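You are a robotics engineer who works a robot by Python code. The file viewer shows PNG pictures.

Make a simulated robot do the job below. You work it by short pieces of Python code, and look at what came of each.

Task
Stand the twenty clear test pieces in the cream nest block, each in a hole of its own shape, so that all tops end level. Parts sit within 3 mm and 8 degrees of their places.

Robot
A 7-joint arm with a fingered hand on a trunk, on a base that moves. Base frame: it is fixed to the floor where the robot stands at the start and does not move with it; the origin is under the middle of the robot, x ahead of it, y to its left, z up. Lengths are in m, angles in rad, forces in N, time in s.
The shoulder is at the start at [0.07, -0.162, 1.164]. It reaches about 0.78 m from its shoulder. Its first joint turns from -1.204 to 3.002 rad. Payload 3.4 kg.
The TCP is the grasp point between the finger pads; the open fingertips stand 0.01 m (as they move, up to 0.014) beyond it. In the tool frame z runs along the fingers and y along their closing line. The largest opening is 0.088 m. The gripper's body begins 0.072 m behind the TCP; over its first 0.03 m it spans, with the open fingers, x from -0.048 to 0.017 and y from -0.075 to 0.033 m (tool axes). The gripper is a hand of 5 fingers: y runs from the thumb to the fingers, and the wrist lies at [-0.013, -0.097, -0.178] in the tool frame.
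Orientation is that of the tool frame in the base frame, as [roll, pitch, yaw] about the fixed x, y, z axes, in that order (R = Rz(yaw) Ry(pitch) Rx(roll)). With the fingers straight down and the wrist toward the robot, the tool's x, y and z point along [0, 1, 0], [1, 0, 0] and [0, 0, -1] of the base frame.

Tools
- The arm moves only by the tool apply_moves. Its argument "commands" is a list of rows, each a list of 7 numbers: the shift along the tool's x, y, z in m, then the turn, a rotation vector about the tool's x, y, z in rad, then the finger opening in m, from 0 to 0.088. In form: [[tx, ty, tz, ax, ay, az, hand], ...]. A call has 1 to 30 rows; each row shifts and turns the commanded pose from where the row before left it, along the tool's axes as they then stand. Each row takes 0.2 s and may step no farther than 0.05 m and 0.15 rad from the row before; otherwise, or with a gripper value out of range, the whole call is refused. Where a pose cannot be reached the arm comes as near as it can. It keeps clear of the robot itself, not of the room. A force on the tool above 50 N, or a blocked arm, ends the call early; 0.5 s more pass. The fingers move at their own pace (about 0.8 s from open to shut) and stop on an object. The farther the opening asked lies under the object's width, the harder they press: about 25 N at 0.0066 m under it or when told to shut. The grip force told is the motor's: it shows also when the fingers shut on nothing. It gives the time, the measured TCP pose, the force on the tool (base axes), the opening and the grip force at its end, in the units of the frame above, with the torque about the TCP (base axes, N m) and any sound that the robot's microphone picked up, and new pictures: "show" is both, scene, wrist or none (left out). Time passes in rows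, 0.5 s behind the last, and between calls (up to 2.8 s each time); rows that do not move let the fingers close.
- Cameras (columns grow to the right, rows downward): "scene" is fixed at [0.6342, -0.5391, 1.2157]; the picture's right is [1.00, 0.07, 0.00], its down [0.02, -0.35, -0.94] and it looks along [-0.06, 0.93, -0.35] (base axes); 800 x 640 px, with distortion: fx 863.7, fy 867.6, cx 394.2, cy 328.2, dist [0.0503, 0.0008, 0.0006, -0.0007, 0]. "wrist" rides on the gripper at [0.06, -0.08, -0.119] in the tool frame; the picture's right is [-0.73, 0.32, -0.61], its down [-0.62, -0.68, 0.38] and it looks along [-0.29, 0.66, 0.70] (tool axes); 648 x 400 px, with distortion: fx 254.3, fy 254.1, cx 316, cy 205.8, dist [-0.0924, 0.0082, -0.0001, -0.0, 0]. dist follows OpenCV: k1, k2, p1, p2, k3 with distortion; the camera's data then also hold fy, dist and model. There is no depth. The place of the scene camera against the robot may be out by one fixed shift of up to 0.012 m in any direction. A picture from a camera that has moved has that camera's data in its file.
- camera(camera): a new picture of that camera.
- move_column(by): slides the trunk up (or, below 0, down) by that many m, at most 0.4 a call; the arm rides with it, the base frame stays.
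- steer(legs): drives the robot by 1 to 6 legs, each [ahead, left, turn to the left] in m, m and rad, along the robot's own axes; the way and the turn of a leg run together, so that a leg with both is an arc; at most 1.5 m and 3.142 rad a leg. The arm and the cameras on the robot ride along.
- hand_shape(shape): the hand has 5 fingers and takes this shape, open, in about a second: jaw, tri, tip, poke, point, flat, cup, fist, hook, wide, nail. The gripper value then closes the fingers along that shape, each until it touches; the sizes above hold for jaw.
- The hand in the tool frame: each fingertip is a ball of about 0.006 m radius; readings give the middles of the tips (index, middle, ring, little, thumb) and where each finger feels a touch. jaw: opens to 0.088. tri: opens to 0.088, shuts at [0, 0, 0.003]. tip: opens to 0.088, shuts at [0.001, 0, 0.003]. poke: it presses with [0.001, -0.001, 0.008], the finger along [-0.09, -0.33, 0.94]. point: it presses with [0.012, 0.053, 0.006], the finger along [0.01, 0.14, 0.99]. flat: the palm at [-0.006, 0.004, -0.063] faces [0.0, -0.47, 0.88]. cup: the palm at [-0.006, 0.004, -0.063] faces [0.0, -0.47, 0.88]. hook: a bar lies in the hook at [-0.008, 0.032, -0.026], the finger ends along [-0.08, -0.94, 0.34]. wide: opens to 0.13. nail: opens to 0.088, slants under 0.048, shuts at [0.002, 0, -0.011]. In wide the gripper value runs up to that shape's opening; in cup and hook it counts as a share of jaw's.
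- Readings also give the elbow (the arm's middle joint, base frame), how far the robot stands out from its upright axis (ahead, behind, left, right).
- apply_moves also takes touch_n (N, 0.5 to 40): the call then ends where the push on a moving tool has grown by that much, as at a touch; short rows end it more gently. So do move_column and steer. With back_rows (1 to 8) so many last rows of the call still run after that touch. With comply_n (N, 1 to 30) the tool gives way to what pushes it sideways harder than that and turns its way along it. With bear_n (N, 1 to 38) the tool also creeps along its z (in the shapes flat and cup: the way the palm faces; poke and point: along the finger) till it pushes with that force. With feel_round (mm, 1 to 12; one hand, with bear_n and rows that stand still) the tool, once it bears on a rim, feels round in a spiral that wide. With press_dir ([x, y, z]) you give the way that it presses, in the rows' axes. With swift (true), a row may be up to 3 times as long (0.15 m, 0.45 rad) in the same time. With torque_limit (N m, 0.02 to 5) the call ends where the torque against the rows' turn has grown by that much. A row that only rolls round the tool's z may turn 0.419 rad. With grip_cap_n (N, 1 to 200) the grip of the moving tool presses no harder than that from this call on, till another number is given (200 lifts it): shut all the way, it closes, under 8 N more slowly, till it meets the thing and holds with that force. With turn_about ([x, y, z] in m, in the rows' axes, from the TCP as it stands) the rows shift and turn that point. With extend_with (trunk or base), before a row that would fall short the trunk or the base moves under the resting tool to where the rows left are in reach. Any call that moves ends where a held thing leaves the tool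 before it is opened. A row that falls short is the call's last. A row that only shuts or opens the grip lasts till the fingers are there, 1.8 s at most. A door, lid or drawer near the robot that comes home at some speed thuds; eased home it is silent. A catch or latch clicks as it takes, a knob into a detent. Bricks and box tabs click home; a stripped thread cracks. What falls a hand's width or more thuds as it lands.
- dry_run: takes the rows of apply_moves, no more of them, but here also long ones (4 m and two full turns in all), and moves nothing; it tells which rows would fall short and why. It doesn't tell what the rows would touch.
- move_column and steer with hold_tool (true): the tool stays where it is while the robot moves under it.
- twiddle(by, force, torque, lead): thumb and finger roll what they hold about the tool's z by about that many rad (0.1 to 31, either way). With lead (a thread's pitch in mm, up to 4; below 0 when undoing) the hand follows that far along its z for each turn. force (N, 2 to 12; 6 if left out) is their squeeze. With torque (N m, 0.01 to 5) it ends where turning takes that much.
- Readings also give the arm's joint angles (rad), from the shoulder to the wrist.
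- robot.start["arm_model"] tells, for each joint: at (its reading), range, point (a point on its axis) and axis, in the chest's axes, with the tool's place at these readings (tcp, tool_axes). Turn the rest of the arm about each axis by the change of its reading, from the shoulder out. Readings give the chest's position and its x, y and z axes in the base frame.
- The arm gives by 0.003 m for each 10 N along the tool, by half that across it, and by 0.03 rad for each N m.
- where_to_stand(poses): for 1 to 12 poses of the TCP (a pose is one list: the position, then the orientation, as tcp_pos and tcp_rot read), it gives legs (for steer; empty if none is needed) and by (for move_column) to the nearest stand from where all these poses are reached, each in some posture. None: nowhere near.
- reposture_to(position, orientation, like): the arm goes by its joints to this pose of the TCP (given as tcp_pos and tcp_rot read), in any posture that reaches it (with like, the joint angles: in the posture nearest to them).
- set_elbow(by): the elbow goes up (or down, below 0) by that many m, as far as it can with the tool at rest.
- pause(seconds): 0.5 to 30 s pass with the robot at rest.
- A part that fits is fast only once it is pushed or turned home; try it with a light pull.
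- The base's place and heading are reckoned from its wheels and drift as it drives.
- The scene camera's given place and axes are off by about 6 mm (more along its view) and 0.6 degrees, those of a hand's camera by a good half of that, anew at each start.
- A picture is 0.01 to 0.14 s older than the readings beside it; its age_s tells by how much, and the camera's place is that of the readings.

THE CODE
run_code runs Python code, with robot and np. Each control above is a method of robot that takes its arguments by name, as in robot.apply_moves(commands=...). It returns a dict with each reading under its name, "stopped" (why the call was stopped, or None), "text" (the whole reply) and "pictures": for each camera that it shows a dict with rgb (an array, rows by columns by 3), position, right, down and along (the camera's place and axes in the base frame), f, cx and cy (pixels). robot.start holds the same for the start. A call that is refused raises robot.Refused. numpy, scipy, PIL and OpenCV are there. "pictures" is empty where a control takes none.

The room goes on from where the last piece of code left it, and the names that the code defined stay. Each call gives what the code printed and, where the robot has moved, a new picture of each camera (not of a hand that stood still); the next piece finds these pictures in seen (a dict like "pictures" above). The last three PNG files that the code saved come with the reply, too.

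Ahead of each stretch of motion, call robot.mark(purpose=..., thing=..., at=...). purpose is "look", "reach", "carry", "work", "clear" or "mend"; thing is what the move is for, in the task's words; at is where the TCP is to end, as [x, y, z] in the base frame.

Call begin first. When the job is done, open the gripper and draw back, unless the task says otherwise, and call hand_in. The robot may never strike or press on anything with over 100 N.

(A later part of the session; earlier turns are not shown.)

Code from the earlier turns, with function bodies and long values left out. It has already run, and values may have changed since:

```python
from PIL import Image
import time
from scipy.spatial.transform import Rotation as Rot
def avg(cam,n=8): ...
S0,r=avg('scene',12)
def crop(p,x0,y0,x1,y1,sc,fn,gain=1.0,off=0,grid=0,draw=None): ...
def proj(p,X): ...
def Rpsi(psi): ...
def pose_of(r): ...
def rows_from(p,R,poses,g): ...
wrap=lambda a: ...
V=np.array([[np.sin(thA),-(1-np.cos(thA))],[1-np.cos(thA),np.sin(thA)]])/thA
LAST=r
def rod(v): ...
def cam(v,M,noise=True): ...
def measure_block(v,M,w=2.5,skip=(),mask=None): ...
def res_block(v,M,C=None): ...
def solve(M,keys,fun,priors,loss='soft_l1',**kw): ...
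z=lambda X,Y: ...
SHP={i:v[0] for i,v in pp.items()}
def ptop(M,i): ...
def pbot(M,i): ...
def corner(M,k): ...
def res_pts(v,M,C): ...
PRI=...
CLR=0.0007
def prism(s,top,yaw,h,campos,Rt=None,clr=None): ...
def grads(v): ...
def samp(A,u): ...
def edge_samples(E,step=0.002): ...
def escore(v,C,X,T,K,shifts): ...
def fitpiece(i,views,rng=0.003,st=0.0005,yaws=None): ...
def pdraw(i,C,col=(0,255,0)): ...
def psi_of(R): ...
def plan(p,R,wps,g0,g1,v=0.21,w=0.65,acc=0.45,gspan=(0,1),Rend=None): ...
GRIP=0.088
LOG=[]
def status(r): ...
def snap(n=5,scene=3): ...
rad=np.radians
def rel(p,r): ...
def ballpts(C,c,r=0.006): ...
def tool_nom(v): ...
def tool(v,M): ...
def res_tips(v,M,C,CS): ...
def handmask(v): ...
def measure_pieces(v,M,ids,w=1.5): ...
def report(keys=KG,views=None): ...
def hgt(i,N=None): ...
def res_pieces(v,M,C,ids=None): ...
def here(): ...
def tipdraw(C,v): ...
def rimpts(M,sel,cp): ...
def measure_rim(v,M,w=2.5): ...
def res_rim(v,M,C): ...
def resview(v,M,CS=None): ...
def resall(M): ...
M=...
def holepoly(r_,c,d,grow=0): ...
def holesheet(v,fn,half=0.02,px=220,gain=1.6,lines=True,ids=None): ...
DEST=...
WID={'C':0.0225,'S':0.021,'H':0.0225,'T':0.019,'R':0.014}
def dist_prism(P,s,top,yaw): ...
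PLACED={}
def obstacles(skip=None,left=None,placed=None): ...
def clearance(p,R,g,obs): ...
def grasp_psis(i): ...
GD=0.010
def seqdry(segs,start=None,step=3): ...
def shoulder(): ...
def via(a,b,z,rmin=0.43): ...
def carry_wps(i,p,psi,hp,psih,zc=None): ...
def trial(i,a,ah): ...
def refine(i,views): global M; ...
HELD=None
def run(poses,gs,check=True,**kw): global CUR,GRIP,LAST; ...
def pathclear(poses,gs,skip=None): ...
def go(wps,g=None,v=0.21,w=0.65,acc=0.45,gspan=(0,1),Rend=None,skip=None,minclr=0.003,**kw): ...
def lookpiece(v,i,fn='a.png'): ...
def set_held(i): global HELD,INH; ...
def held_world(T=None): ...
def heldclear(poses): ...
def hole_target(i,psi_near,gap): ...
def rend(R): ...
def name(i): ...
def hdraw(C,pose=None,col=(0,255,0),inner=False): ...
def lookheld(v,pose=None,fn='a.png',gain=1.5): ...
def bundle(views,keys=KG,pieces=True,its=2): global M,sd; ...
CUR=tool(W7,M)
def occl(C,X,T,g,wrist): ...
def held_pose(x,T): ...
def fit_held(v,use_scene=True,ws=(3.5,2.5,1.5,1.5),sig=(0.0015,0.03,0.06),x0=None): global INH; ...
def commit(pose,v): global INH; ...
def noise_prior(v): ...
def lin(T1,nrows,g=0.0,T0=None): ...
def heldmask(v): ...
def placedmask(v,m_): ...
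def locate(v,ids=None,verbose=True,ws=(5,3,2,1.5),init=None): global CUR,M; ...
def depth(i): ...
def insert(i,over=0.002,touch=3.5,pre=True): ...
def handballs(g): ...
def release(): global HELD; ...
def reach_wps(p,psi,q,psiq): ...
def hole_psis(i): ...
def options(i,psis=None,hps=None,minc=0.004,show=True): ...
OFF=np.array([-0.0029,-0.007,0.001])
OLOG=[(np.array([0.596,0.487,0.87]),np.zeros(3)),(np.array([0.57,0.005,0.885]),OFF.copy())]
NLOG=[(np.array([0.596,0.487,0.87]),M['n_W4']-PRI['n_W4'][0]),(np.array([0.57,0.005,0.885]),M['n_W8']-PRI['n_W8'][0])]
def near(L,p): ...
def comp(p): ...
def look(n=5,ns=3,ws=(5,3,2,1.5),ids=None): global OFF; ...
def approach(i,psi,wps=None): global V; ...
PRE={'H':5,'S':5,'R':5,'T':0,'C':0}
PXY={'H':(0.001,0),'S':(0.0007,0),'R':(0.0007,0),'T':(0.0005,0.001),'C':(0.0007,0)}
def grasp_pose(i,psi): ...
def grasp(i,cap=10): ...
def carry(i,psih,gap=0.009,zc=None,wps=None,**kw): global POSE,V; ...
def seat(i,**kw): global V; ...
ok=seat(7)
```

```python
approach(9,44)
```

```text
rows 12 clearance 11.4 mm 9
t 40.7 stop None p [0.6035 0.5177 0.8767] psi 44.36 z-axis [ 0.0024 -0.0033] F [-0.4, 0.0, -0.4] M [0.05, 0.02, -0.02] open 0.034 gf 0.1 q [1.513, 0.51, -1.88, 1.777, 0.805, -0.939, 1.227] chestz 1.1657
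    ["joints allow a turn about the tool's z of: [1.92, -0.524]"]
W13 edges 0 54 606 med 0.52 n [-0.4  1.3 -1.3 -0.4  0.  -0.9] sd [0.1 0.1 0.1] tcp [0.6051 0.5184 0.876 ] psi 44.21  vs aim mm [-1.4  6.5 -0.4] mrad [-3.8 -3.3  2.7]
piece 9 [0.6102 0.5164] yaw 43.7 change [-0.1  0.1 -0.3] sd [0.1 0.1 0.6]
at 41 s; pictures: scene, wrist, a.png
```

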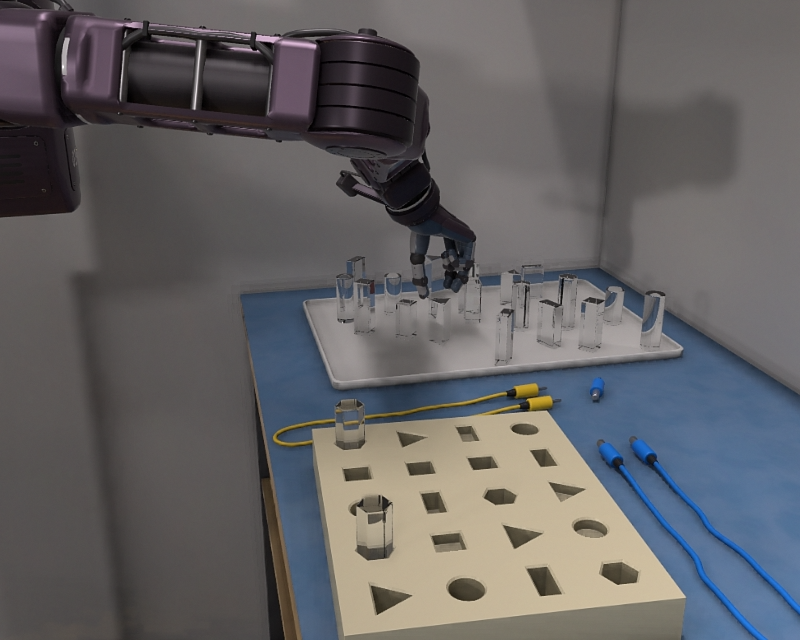

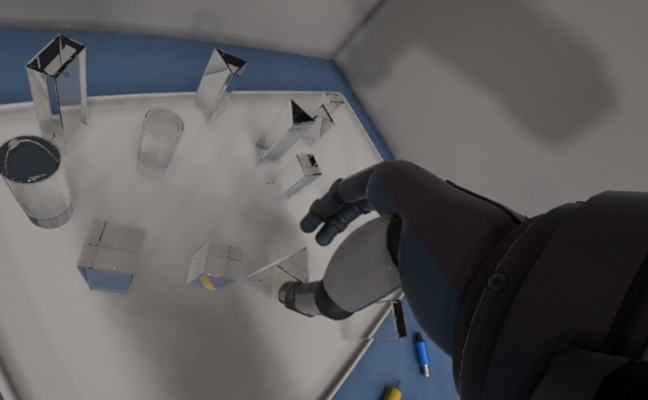

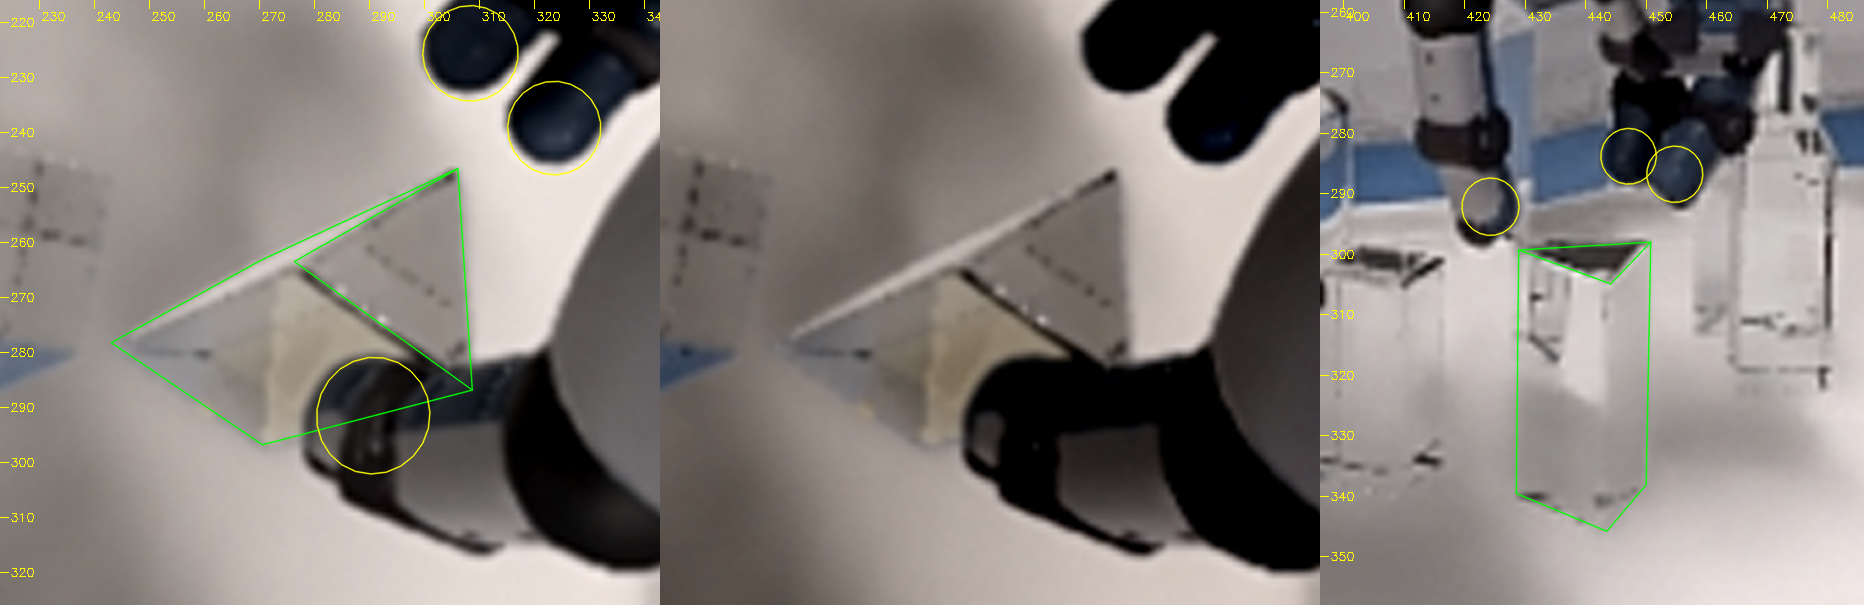

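```python
def get_cmd():
    def tips(t): return np.array(robot.dry_run(commands=[[*t,0,0,0,GRIP]])['fingertips at the last pose, as now bent (base frame)'])
    a=tips([0,0,0]);X=(tips([1.9,0,0])-a).mean(0);Y=(tips([0,1.9,0])-a).mean(0)
    U,_,Vt=np.linalg.svd(np.c_[X/1.9,Y/1.9,np.cross(X,Y)/3.61]);R=U@Vt
    return (a-np.array(LAST['fingertips'])@R.T).mean(0),R
def delta(T,C): return np.r_[T[0]-C[0],Rot.from_matrix(T[1]@C[1].T).as_rotvec()]
CMD=get_cmd();print(CMD[0],np.round(delta(CUR,CMD)*1e3,1),np.round(delta(pose_of(LAST),CMD)*1e3,1))
DLOG=[(CUR[0].copy(),delta(CUR,CMD)),(np.array([0.57,0.005,0.885]),np.array([-0.0006,-0.0056,0,0,0,0])),(np.array([0.53,0.168,0.885]),np.array([-0.0015,-0.003,-0.001,0,0,0]))]
def run(poses,gs,check=True,far=False,**kw):
    global LAST,GRIP,CUR
    C=get_cmd();d0=delta(CUR,C);d1=near(DLOG,poses[-1][0]) if far else d0
    s=np.cumsum([np.linalg.norm(b[0]-a[0]) for a,b in zip([CUR]+poses,poses)])+1e-9;f=s/s[-1]
    cp=[(p-d[:3],rod(-d[3:])@R) for (p,R),a in zip(poses,f) for d in [d0*(1-a)+d1*a]];rows=rows_from(*C,cp,gs)
    if check:
        t=robot.dry_run(commands=rows)['text']
        if not t.startswith('every'): raise RuntimeError(t)
    r=robot.apply_moves(commands=rows,**kw);LAST=r;GRIP=float(np.atleast_1d(gs)[-1]);old=CUR;CUR=poses[-1]
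    if r['stopped']: C=get_cmd();CUR=(C[0]+d1[:3],rod(d1[3:])@C[1])
    LOG.append((old,poses,r,None));status(r);return r
def status(r):
    print('t',r['clock'],'F',r['contact_force'],'open',r['opening'],'gf',r['grasp_force'],'q',r['joint angles'],'| stop:',(r['stopped'] or '')[:60],[l for l in r['text'].split('\n') if l.split(':')[0] not in ('clock','tcp_pos','tcp_rot','contact_force','moment','opening','grasp_force','shape','fingertips','joint angles','elbow','trunk travel left (down, up)','robot x, y, heading','stands out','chest position','chest axes','mean force',"joints allow a turn about the tool's z of") and not l.startswith('stopped in')])
def comp(p): return np.zeros(3)
def look(n=5,ns=3,ws=(5,3,2,1.5),ids=None,log=True):
    exp=CUR;v=snap(n,ns);locate(v,ids=ids,ws=ws,init=noise_prior(v)[0]+near(NLOG,exp[0]))
    if log and not LAST['stopped']: DLOG.append((CUR[0].copy(),delta(CUR,get_cmd())))
    NLOG.append((CUR[0].copy(),M['n_'+v['name']]-PRI['n_'+v['name']][0]));return v
def approach(i,psi,wps=None):
    global V
    p,R=grasp_pose(i,rad(psi));robot.mark(purpose='reach',thing=name(i),at=[float(x) for x in p]);a=rad(psi)+wrap(psi_of(R)-rad(psi))
    go(wps or reach_wps(CUR[0],psi_of(CUR[1]),p+[0,0,0.03],a),g=WID[SHP[i]]+0.016,gspan=(0.3,0.9),far=True)
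    V=look();refine(i,[V,S0] if i in S0['pe'] else [V]);lookpiece(V,i)
_carry=carry
def carry(i,psih,**kw): return _carry(i,psih,far=True,**kw)
grasp(9,cap=8);V=look(log=False);lookpiece(V,9);print(LAST['fingertips'])
```

```text
Traceback (most recent call last):
  File "code41", line 8, in <module>
    CMD=get_cmd();print(CMD[0],np.round(delta(CUR,CMD)*1e3,1),np.round(delta(pose_of(LAST),CMD)*1e3,1))
  File "code41", line 4, in get_cmd
    a=tips([0,0,0]);X=(tips([1.9,0,0])-a).mean(0);Y=(tips([0,1.9,0])-a).mean(0)
                       ~~~~^^^^^^^^^^^
  File "code41", line 3, in tips
    def tips(t): return np.array(robot.dry_run(commands=[[*t,0,0,0,GRIP]])['fingertips at the last pose, as now bent (base frame)'])
                                 ~~~~~~~~~~~~~^^^^^^^^^^^^^^^^^^^^^^^^^^^^
Refused: 1.9 is not a number from -1.5 to 1.5
at 41 s; pictures: scene, wrist
```

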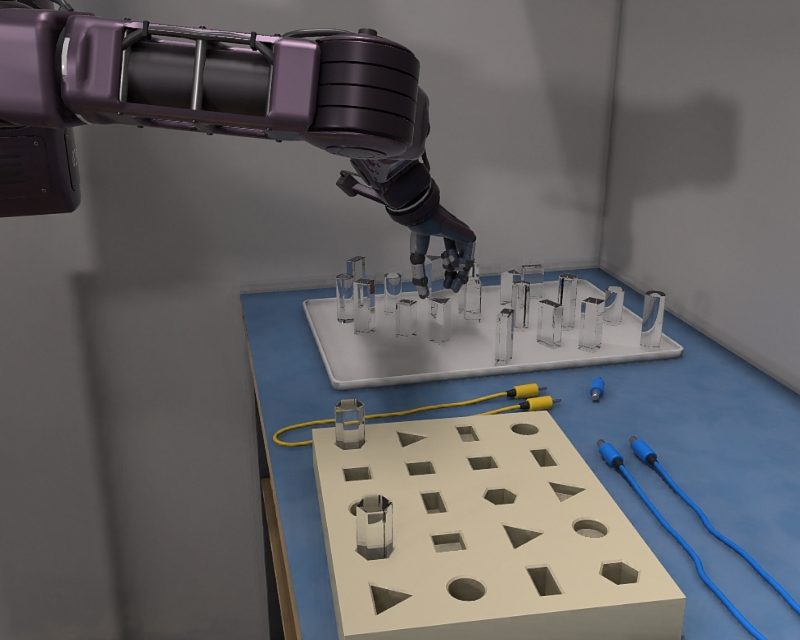

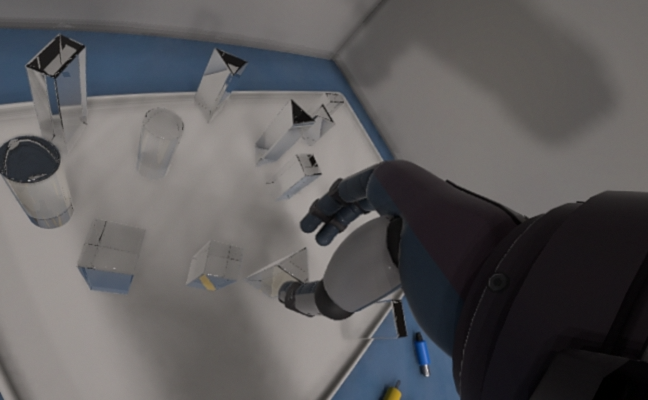

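```python
def get_cmd():
    def tips(t): return np.array(robot.dry_run(commands=[[*t,0,0,0,GRIP]])['fingertips at the last pose, as now bent (base frame)'])
    a=tips([0,0,0]);X=(tips([1.0,0,0])-a).mean(0);Y=(tips([0,1.0,0])-a).mean(0)
    U,_,Vt=np.linalg.svd(np.c_[X,Y,np.cross(X,Y)]);R=U@Vt
    return (a-np.array(LAST['fingertips'])@R.T).mean(0),R
def delta(T,C): return np.r_[T[0]-C[0],Rot.from_matrix(T[1]@C[1].T).as_rotvec()]
for k in range(2):
    t=time.time();CMD=get_cmd();print(time.time()-t,CMD[0],np.round(delta(CUR,CMD)*1e3,1),np.round(delta(pose_of(LAST),CMD)*1e3,1),np.round(delta(tool_nom(V),CMD)*1e3,1))
```

```text
2.2484583854675293 [0.605  0.5151 0.8783] [ 0.1  3.3 -2.4 -2.3 -1.9 -2.8] [-1.5  2.6 -1.6 -1.8 -1.  -0.2] [ 0.6  2.1 -1.1 -2.  -1.9 -1.9]
2.521322727203369 [0.605  0.5151 0.8783] [ 0.1  3.3 -2.4 -2.3 -1.9 -2.8] [-1.5  2.6 -1.6 -1.8 -1.  -0.2] [ 0.6  2.1 -1.1 -2.  -1.9 -1.9]
at 41 s; pictures: scene, wrist
```

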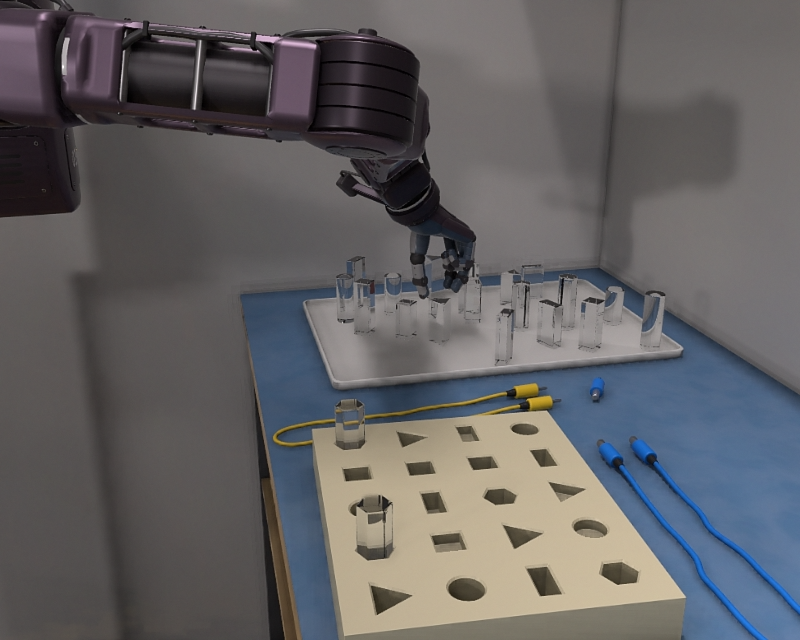

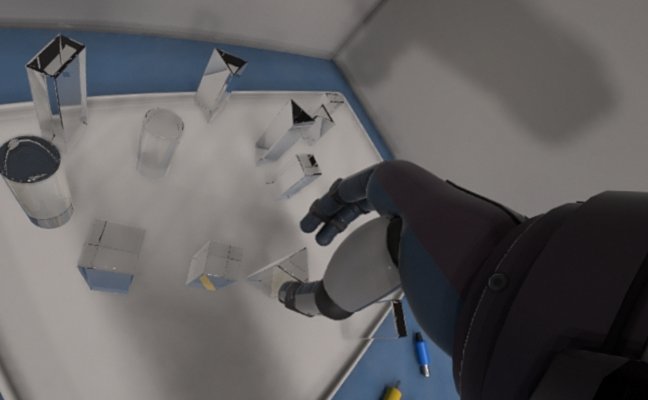

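```python
DLOG=[(CUR[0].copy(),delta(CUR,CMD)),(np.array([0.57,0.005,0.885]),np.array([-0.0006,-0.0056,0,0,0,0])),(np.array([0.53,0.168,0.885]),np.array([-0.0015,-0.003,-0.001,0,0,0]))]
def run(poses,gs,check=True,far=False,**kw):
    global LAST,GRIP,CUR
    if far:
        C=get_cmd();d0=delta(CUR,C);d1=near(DLOG,poses[-1][0])
        s=np.cumsum([np.linalg.norm(b[0]-a[0]) for a,b in zip([CUR]+poses,poses)])+1e-9;f=s/s[-1]
        rows=rows_from(*C,[(p-d[:3],rod(-d[3:])@R) for (p,R),a in zip(poses,f) for d in [d0*(1-a)+d1*a]],gs)
    else: rows=rows_from(*CUR,poses,gs)
    if check:
        t=robot.dry_run(commands=rows)['text']
        if not t.startswith('every'): raise RuntimeError(t)
    r=robot.apply_moves(commands=rows,**kw);LAST=r;GRIP=float(np.atleast_1d(gs)[-1]);old=CUR;CUR=poses[-1]
    if r['stopped']: h=here();CUR=(h[0]+near(NLOG,h[0])[:3],h[1])
    LOG.append((old,poses,r,None));status(r);return r
def status(r):
    print('t',r['clock'],'F',r['contact_force'],'open',r['opening'],'gf',r['grasp_force'],'q',r['joint angles'],'| stop:',(r['stopped'] or '')[:60],[l for l in r['text'].split('\n') if l.split(':')[0] not in ('clock','tcp_pos','tcp_rot','contact_force','moment','opening','grasp_force','shape','fingertips','joint angles','elbow','trunk travel left (down, up)','robot x, y, heading','stands out','chest position','chest axes','mean force',"joints allow a turn about the tool's z of") and not l.startswith('stopped in')])
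def comp(p): return np.zeros(3)
def look(n=5,ns=3,ws=(5,3,2,1.5),ids=None,log=True):
    exp=CUR;v=snap(n,ns);locate(v,ids=ids,ws=ws,init=noise_prior(v)[0]+near(NLOG,exp[0]))
    if log and not LAST['stopped']: DLOG.append((CUR[0].copy(),delta(CUR,get_cmd())));print('   true - commanded',np.round(DLOG[-1][1]*1e3,1))
    NLOG.append((CUR[0].copy(),M['n_'+v['name']]-PRI['n_'+v['name']][0]));return v
def approach(i,psi,wps=None):
    global V
    p,R=grasp_pose(i,rad(psi));robot.mark(purpose='reach',thing=name(i),at=[float(x) for x in p]);a=rad(psi)+wrap(psi_of(R)-rad(psi))
    go(wps or reach_wps(CUR[0],psi_of(CUR[1]),p+[0,0,0.03],a),g=WID[SHP[i]]+0.016,gspan=(0.3,0.9),far=True)
    V=look();refine(i,[V,S0] if i in S0['pe'] else [V]);lookpiece(V,i)
_carry=carry
def carry(i,psih,**kw): return _carry(i,psih,far=True,**kw)
grasp(9,cap=8);V=look();lookpiece(V,9);print(LAST['fingertips'])
```

```text
clear (np.float64(0.022172072582771367), 5) own 4.2
t 43.6 F [0.4, -0.4, -0.6] open 0.0125 gf 3.7 q [1.459, 0.497, -1.908, 1.719, 0.742, -0.881, 1.257] | stop:  ['touch: [[0.0042, 0.0033, 0.0036], [-0.0029, 0.0104, 0.0032], -, -, [0.0009, -0.0114, 0.0027]]']
code15:72: RuntimeWarning: invalid value encountered in cast
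  if mask is not None: ok&=~mask[np.clip(u[:,1].astype(int),0,mask.shape[0]-1),np.clip(u[:,0].astype(int),0,mask.shape[1]-1)]
W14 edges 0 52 503 med 0.51 n [-1.8  0.3  0.1  1.2 -0.5 -1.7] sd [0.1 0.1 0.1] tcp [0.6104 0.5171 0.8469] psi 43.74  vs aim mm [-0.1 -0.3 -0.1] mrad [ 5.4 -1.4  0.4]
   true - commanded [-0.   3.1 -1.7  2.6 -3.5 -2.4]
[[0.009, 0.0068, 0.0039], [-0.0083, 0.0134, 0.0036], [-0.0213, -0.0061, -0.0459], [-0.0312, -0.0075, -0.0527], [0.0004, -0.0176, 0.0019]]
at 44 s; pictures: scene, wrist, a.png
```

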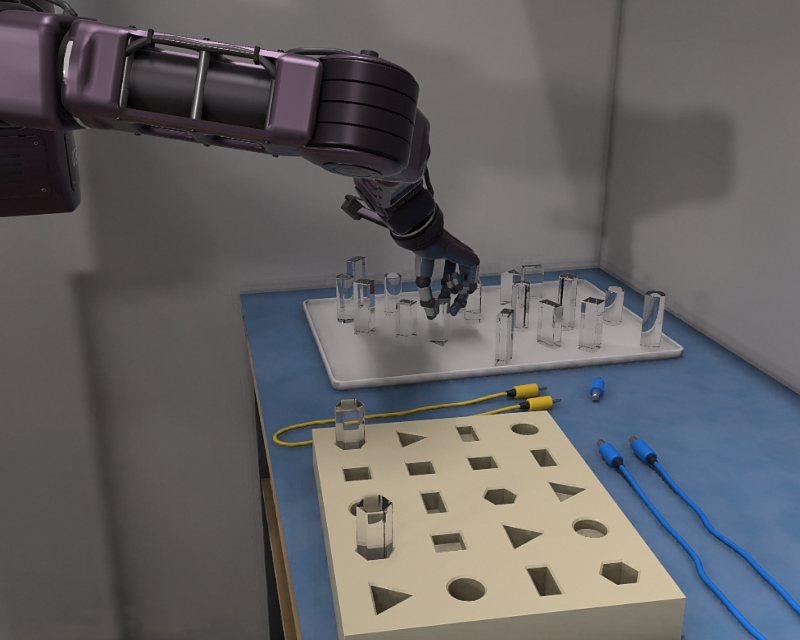

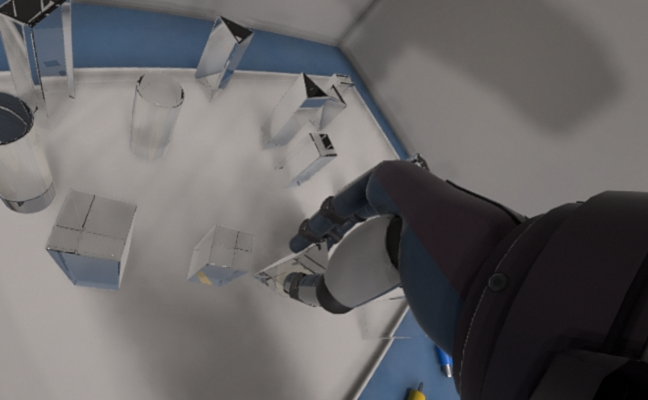

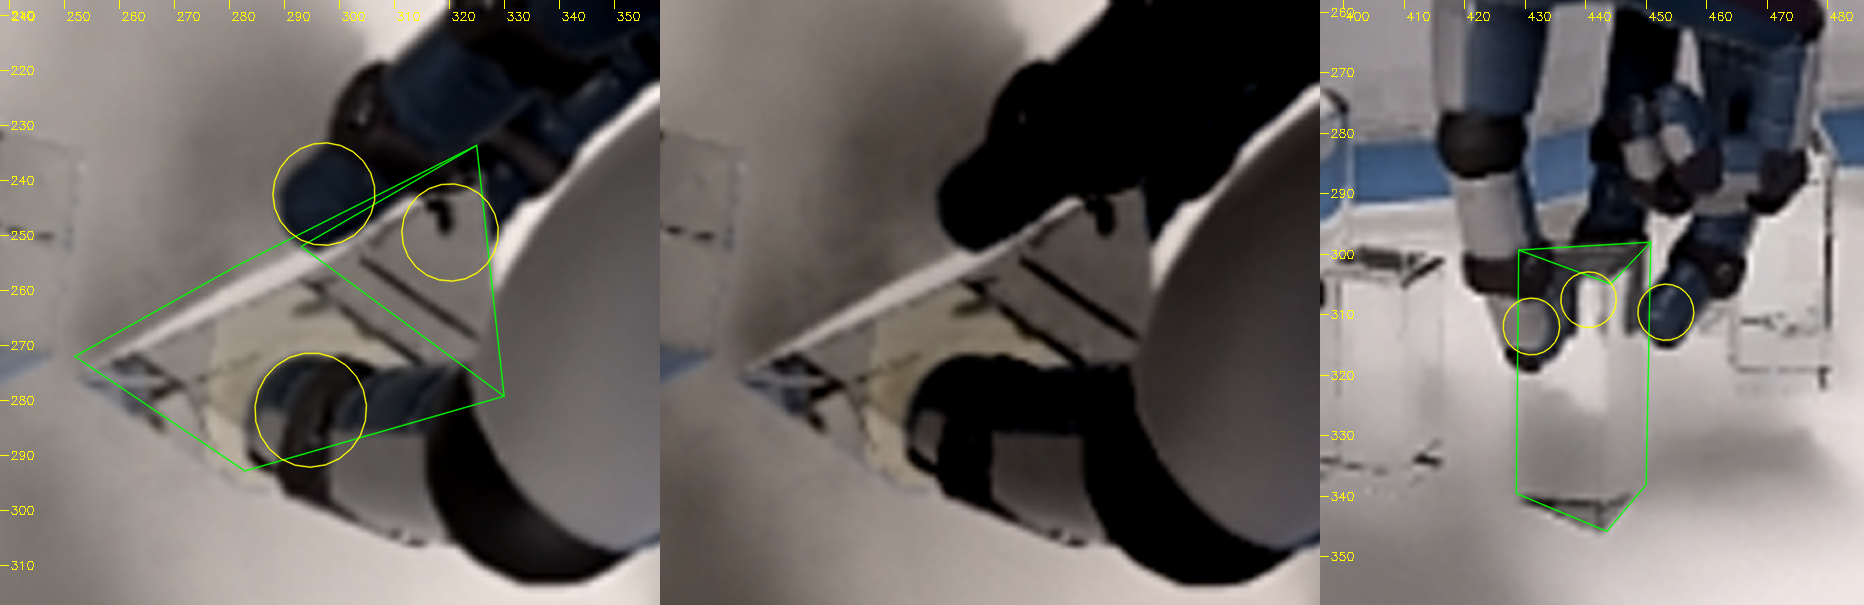

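```python
r=robot.pause(seconds=0.5);LAST=r;status(r);print(r['fingertips'])
V=look(log=False);POSE=fit_held(V,ws=(5,3.5,2.5,1.5,1.5),sig=(0.003,0.04,0.1));lookheld(V,POSE);commit(POSE,V)
```

```text
t 44.1 F [0.4, 0.6, 1.0] open 0.0125 gf 5.2 q [1.459, 0.497, -1.908, 1.719, 0.74, -0.881, 1.257] | stop:  ['touch: [[0.0036, 0.0052, 0.003], [-0.0038, 0.0102, 0.0024], -, -, [-0.0006, -0.0115, 0.0019]]']
[[0.0079, 0.0064, 0.0033], [-0.008, 0.0119, 0.0036], [-0.021, -0.0062, -0.0502], [-0.0299, -0.006, -0.055], [-0.0014, -0.0164, 0.0017]]
W15 edges 0 52 519 med 0.53 n [-1.7  0.3  0.1  1.1 -0.3 -1.8] sd [0.1 0.1 0.1] tcp [0.6104 0.517  0.8467] psi 43.74  vs aim mm [-0.1 -0.4 -0.3] mrad [ 5.1 -1.2  0.2]
held: shift mm [-0.1 -0.8  0.9] turn deg [ 0.2  1.9 -0.6] sd [0.1 0.1 0.1] [0.1 0.2 0.3] n [114, 138] med res 0.25
in hand [ -1.3  -1.3 -10.4] tilt in hand deg [-1.4  1.2] | foot - hole mm [ 21.7 336.6 -35.5] tilt deg [ 1.8 -0.5] yaw err 29.8
at 44 s; pictures: scene, wrist, a.png
```

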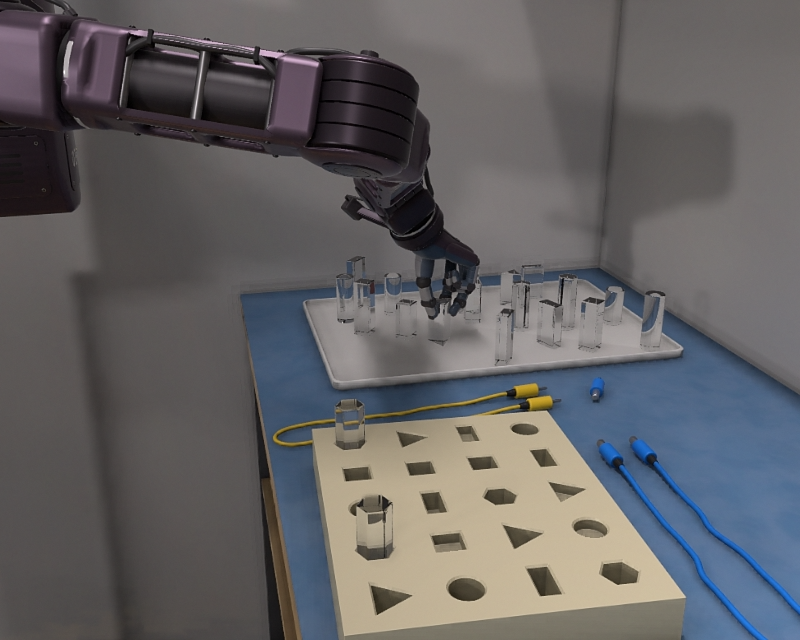

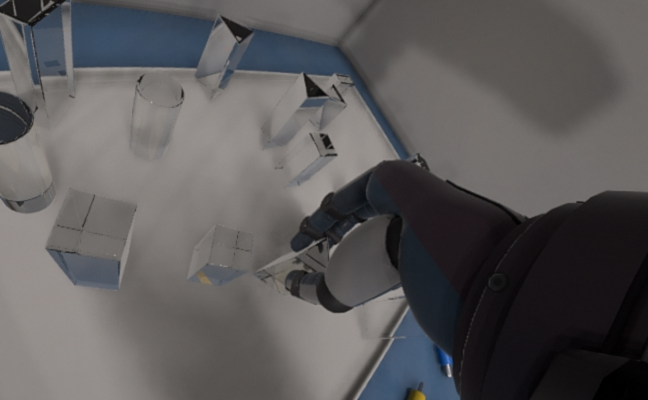

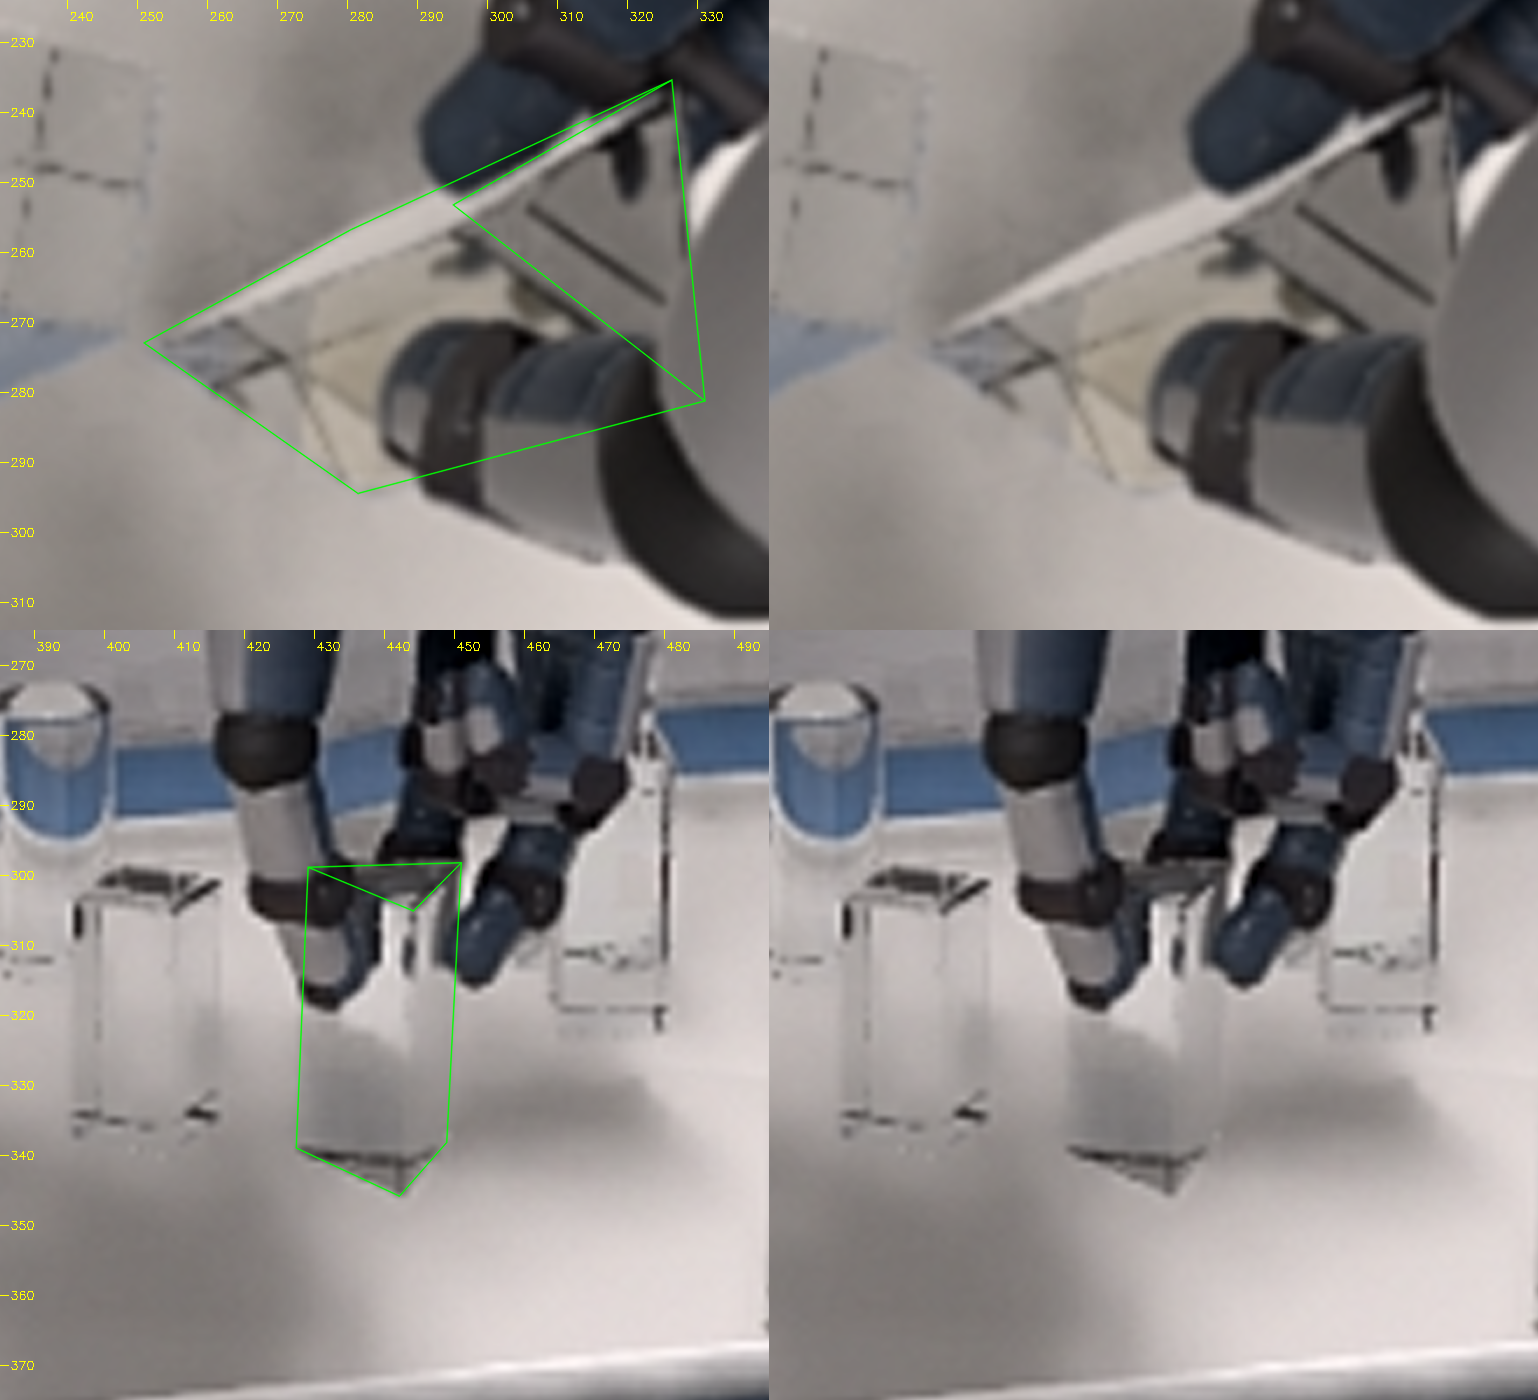

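```python
carry(9,13.3,grip_cap_n=6)
```

```text
rows 14 clear hand 24.3 piece 20.7 7 5
t 48.0 F [-0.7, 0.6, -1.0] open 0.012 gf 4.3 q [1.567, 1.546, -1.993, 2.342, 0.585, -1.007, 1.283] | stop:  ['touch: [[0.0037, 0.006, 0.004], [-0.004, 0.0093, 0.0029], -, -, [0.0004, -0.0098, 0.0021]]']
W16 edges 148 0 39 med 0.31 n [ 0.2 -3.5 -0.2  1.5  1.8 -1.2] sd [0.3 0.1 0.3] tcp [0.5888 0.1814 0.8902] psi 14.04  vs aim mm [ 0.7  1.  -1.1] mrad [-2.8  1.3  1.8]
   true - commanded [-0.7 -1.6 -2.2 -2.8  0.8  1.8]
held: shift mm [-0.  -0.4 -0.4] turn deg [ 0.6 -1.4  1.1] sd [0.1 0.1 0.1] [0.1 0.1 0.2] n [119, 148] med res 0.30
in hand [-1.7 -1.8 -9.9] tilt in hand deg [-1.7 -0.3] | foot - hole mm [1.6 1.  7.5] tilt deg [-1.3 -0.5] yaw err 1.2
at 48 s; pictures: scene, wrist, a.png
```

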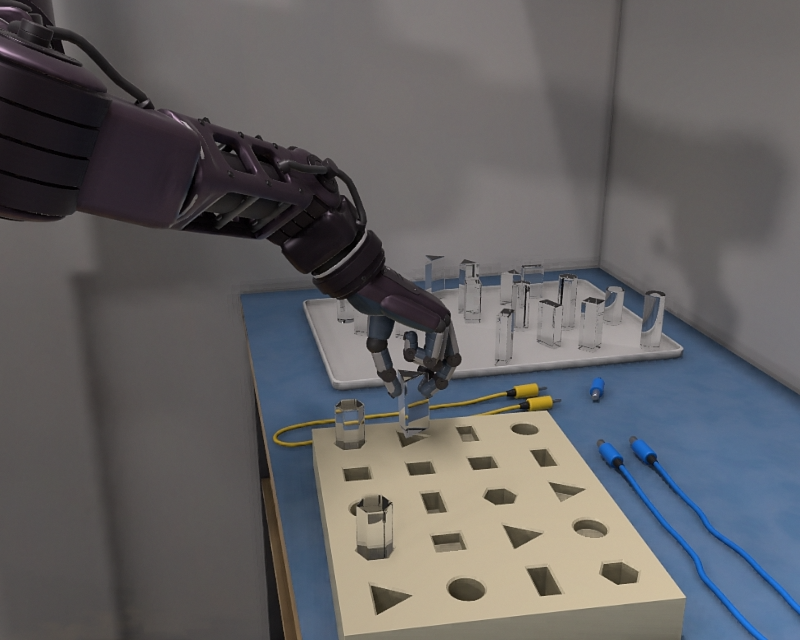

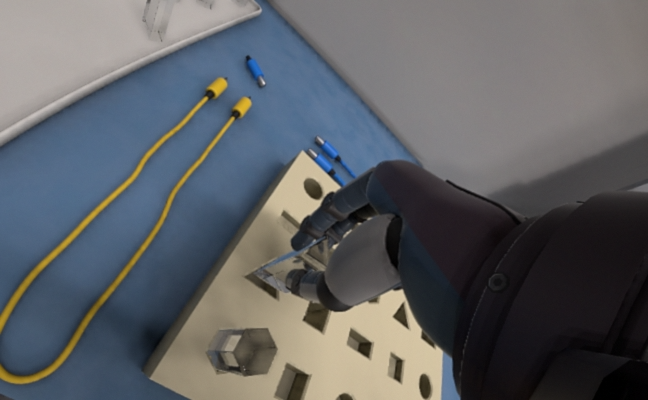

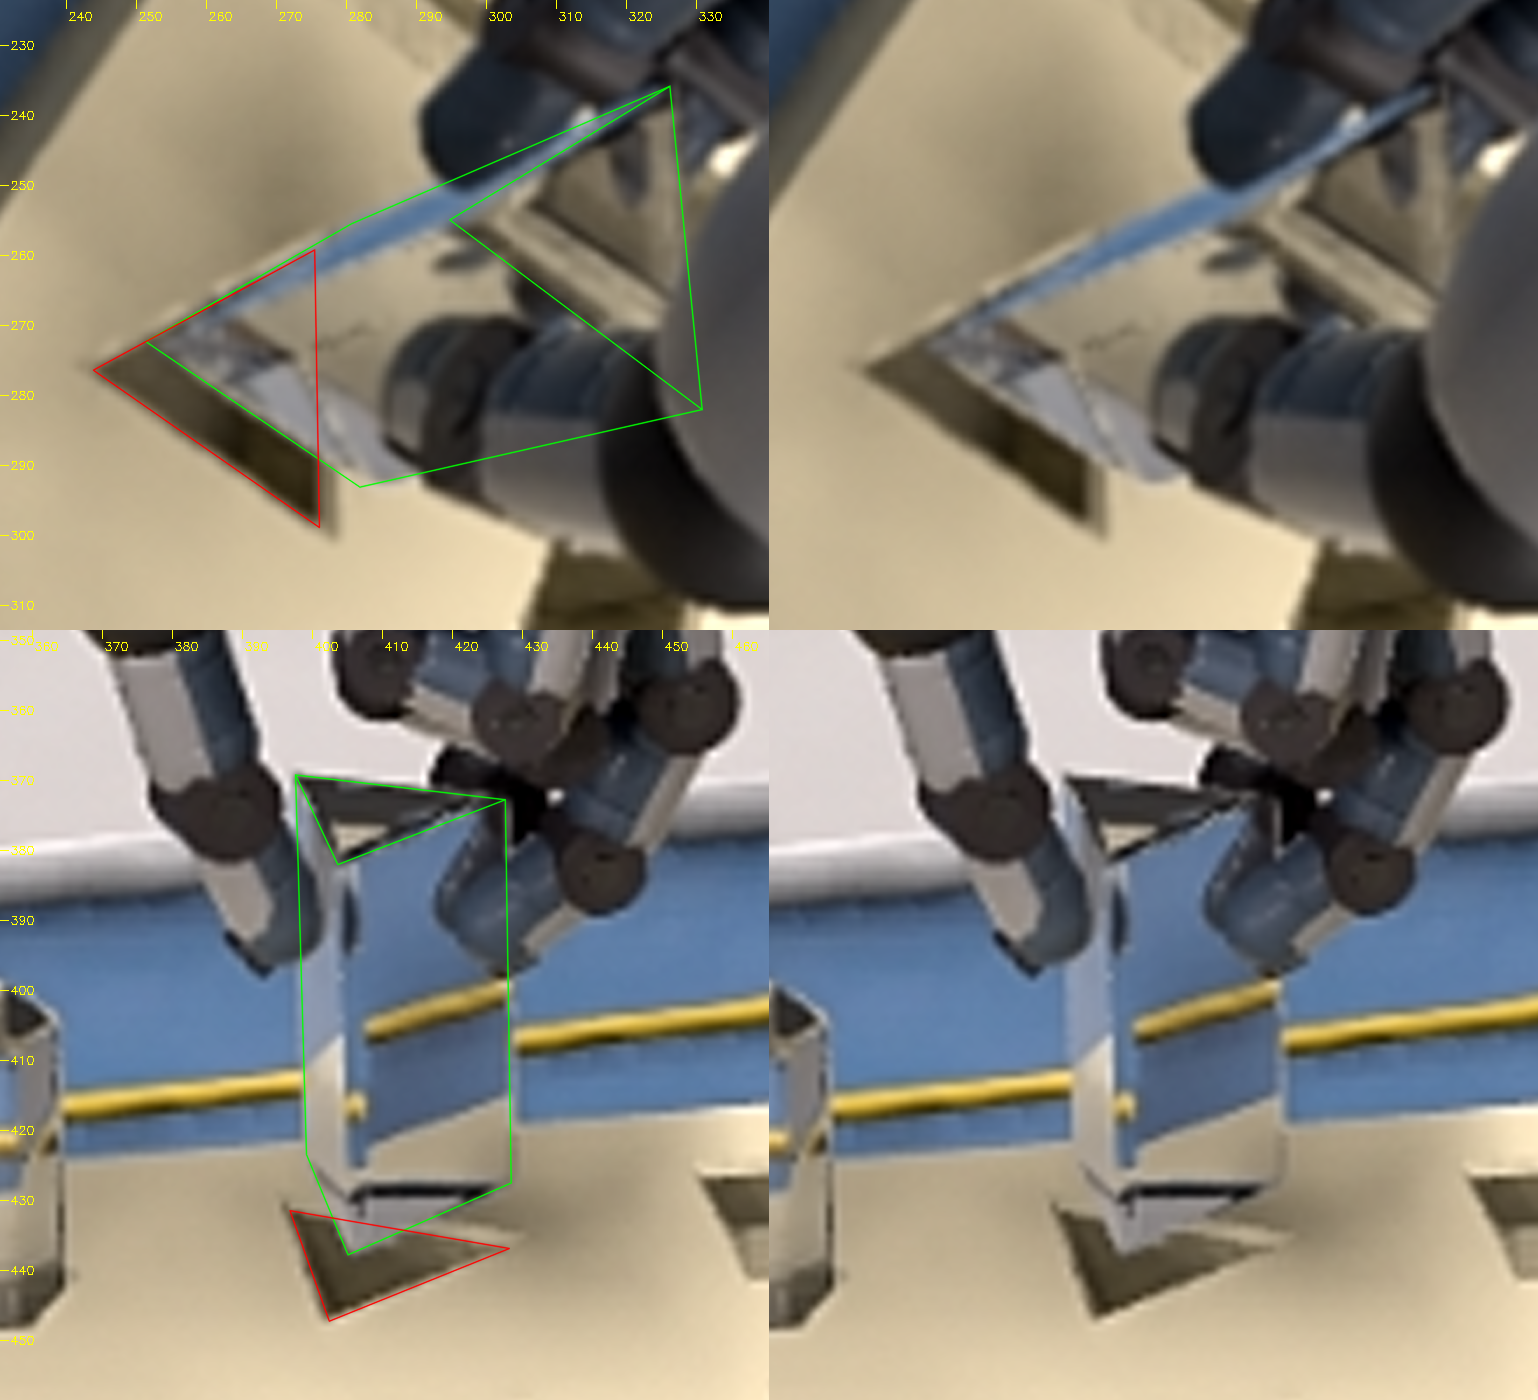

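```python
ok=seat(9,touch=3)
if ok:
    release();options(11,hps=[18]);options(4,psis=[45,60,75],hps=[5,30])
else: lookheld(V)
```

```text
t 49.9 F [0.0, -0.3, 2.3] open 0.0119 gf 3.9 q [1.506, 1.494, -2.019, 2.293, 0.522, -0.988, 1.367] | stop:  ['touch: [[0.0043, 0.0044, 0.0042], [-0.0032, 0.0094, 0.0036], -, -, [0.0003, -0.0105, 0.0021]]']
W17 edges 100 0 10 med 0.31 n [-0.6 -2.1 -1.3  3.1  0.3 -2.3] sd [0.4 0.2 0.4] tcp [0.5892 0.1817 0.8642] psi 12.61  vs aim mm [0.9 0.9 1.3] mrad [ 1.4  1.4 -3.8]
   true - commanded [ 0.5 -0.6 -0.6 -1.6  2.3 -1.9]
top over block 37.4 mm
clearance at release (np.float64(0.010690650737375594), 7)
t 51.8 F [-0.5, 0.6, 0.5] open 0.0268 gf 0.0 q [1.555, 1.531, -1.96, 2.334, 0.63, -1.042, 1.283] | stop:  []
11 psi 7 -> 18 c13/30 ok
4 psi 45 -> 5 c22/22 ok
4 psi 45 -> 30 c22/24 ok
4 psi 60 -> 5 c24/22 ok
4 psi 60 -> 30 c24/24 ok
4 psi 75 -> 5 c30/22 ok
4 psi 75 -> 30 c30/24 ok
at 52 s; pictures: scene, wrist
```

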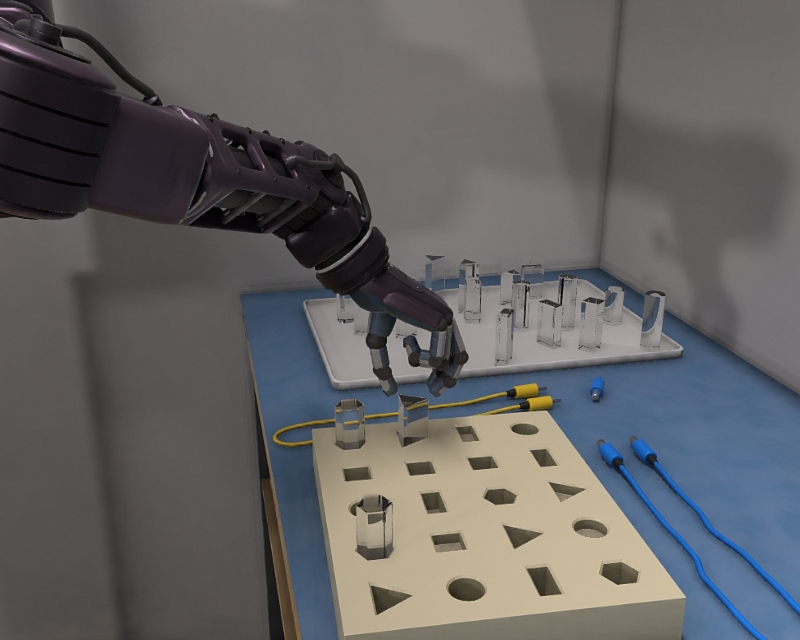

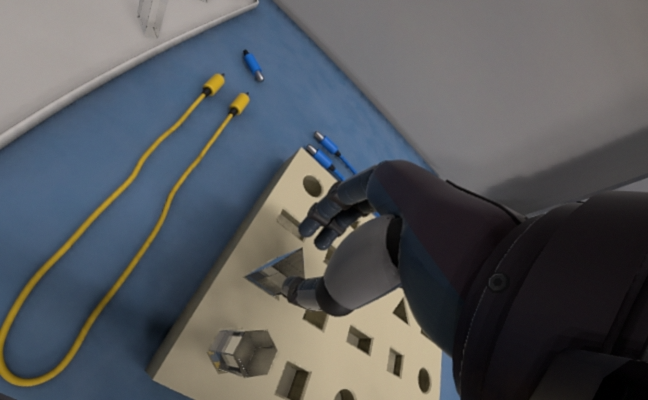

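```python
def lookpiece(v,i,fn='a.png'):
    C=cam(v,M);u=proj(C,ptop(M,i)-[0,0,0.02])[0];a=[u[0]-52,u[1]-48,u[0]+52,u[1]+42]
    o1=crop(v,*a,4.5,None,1.6,20,0,pdraw(i,C)+tipdraw(C,v));o2=crop(v,*a,4.5,None,1.9,50,0)
    C=cam(S0,M);u=proj(C,ptop(M,i)-[0,0,0.015])[0];o3=crop(v['scene'],u[0]-35,u[1]-45,u[0]+35,u[1]+45,4.5,None,1.7,20,0,pdraw(i,C)+tipdraw(C,v))
    h=min(o1.shape[0],o3.shape[0]);Image.fromarray(np.hstack([o1[:h],o2[:h],o3[:h]])).save(fn)
def lookheld(v,pose=None,fn='a.png',gain=1.4):
    top,Q=pose or held_world();mid=top-Q[:,2]*hgt(HELD)*0.6;hp=holepoly(*DEST[HELD],M['geo'][4])
    C=cam(v,M);u=proj(C,mid)[0];a=[u[0]-52,u[1]-42,u[0]+56,u[1]+38]
    o1=crop(v,*a,5,None,gain,10,0,hdraw(C,pose)+[(proj(C,hp),(255,0,0),True)]);o2=crop(v,*a,5,None,gain,10,0)
    C=cam(S0,M);u=proj(C,mid)[0];k=0.7/np.linalg.norm(mid-C['position']);a=[u[0]-40*k,u[1]-68*k,u[0]+40*k,u[1]+55*k];s_=800/(123*k)
    o3=crop(v['scene'],*a,s_,None,gain,10,0,hdraw(C,pose)+[(proj(C,hp),(255,0,0),True)]);o4=crop(v['scene'],*a,s_,None,gain,10,0)
    L=np.vstack([o1,o2]);h=min(L.shape[0],o3.shape[0]);Image.fromarray(np.hstack([L[:h],o3[:h],o4[:h]])).save(fn)
def levels(fn='b.png',sc=2.6):
    S_,_=avg('scene',3);C=cam(S0,M);crop(S_,305,365,690,625,sc,fn,1.2,0,0,[(proj(C,holepoly(*DEST[i],-0.038,-CLR)),(0,255,0),True) for i in PLACED]);return S_
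approach(11,12);levels()
```

```text
rows 13 clearance 15.0 mm 11
t 55.6 F [-0.6, 0.0, 0.4] open 0.0366 gf 0.1 q [1.51, 0.112, -1.847, 1.25, 0.929, -1.199, 1.557] | stop:  []
W18 edges 0 54 388 med 0.46 n [ 1.7  3.1 -2.4 -0.3 -1.1  1.5] sd [0.1 0.1 0.2] tcp [0.6523 0.5992 0.8779] psi 12.16  vs aim mm [ 0.7 -0.1  0.9] mrad [-0.6  6.9  5. ]
   true - commanded [ 0.7  2.7 -1.2  0.   4.   2.4]
piece 11 [0.6522 0.599 ] yaw 95.6 change [ 0.4  0.3 -1.2] sd [0.1 0.1 0.9]
at 56 s; pictures: scene, wrist, a.png, b.png
```

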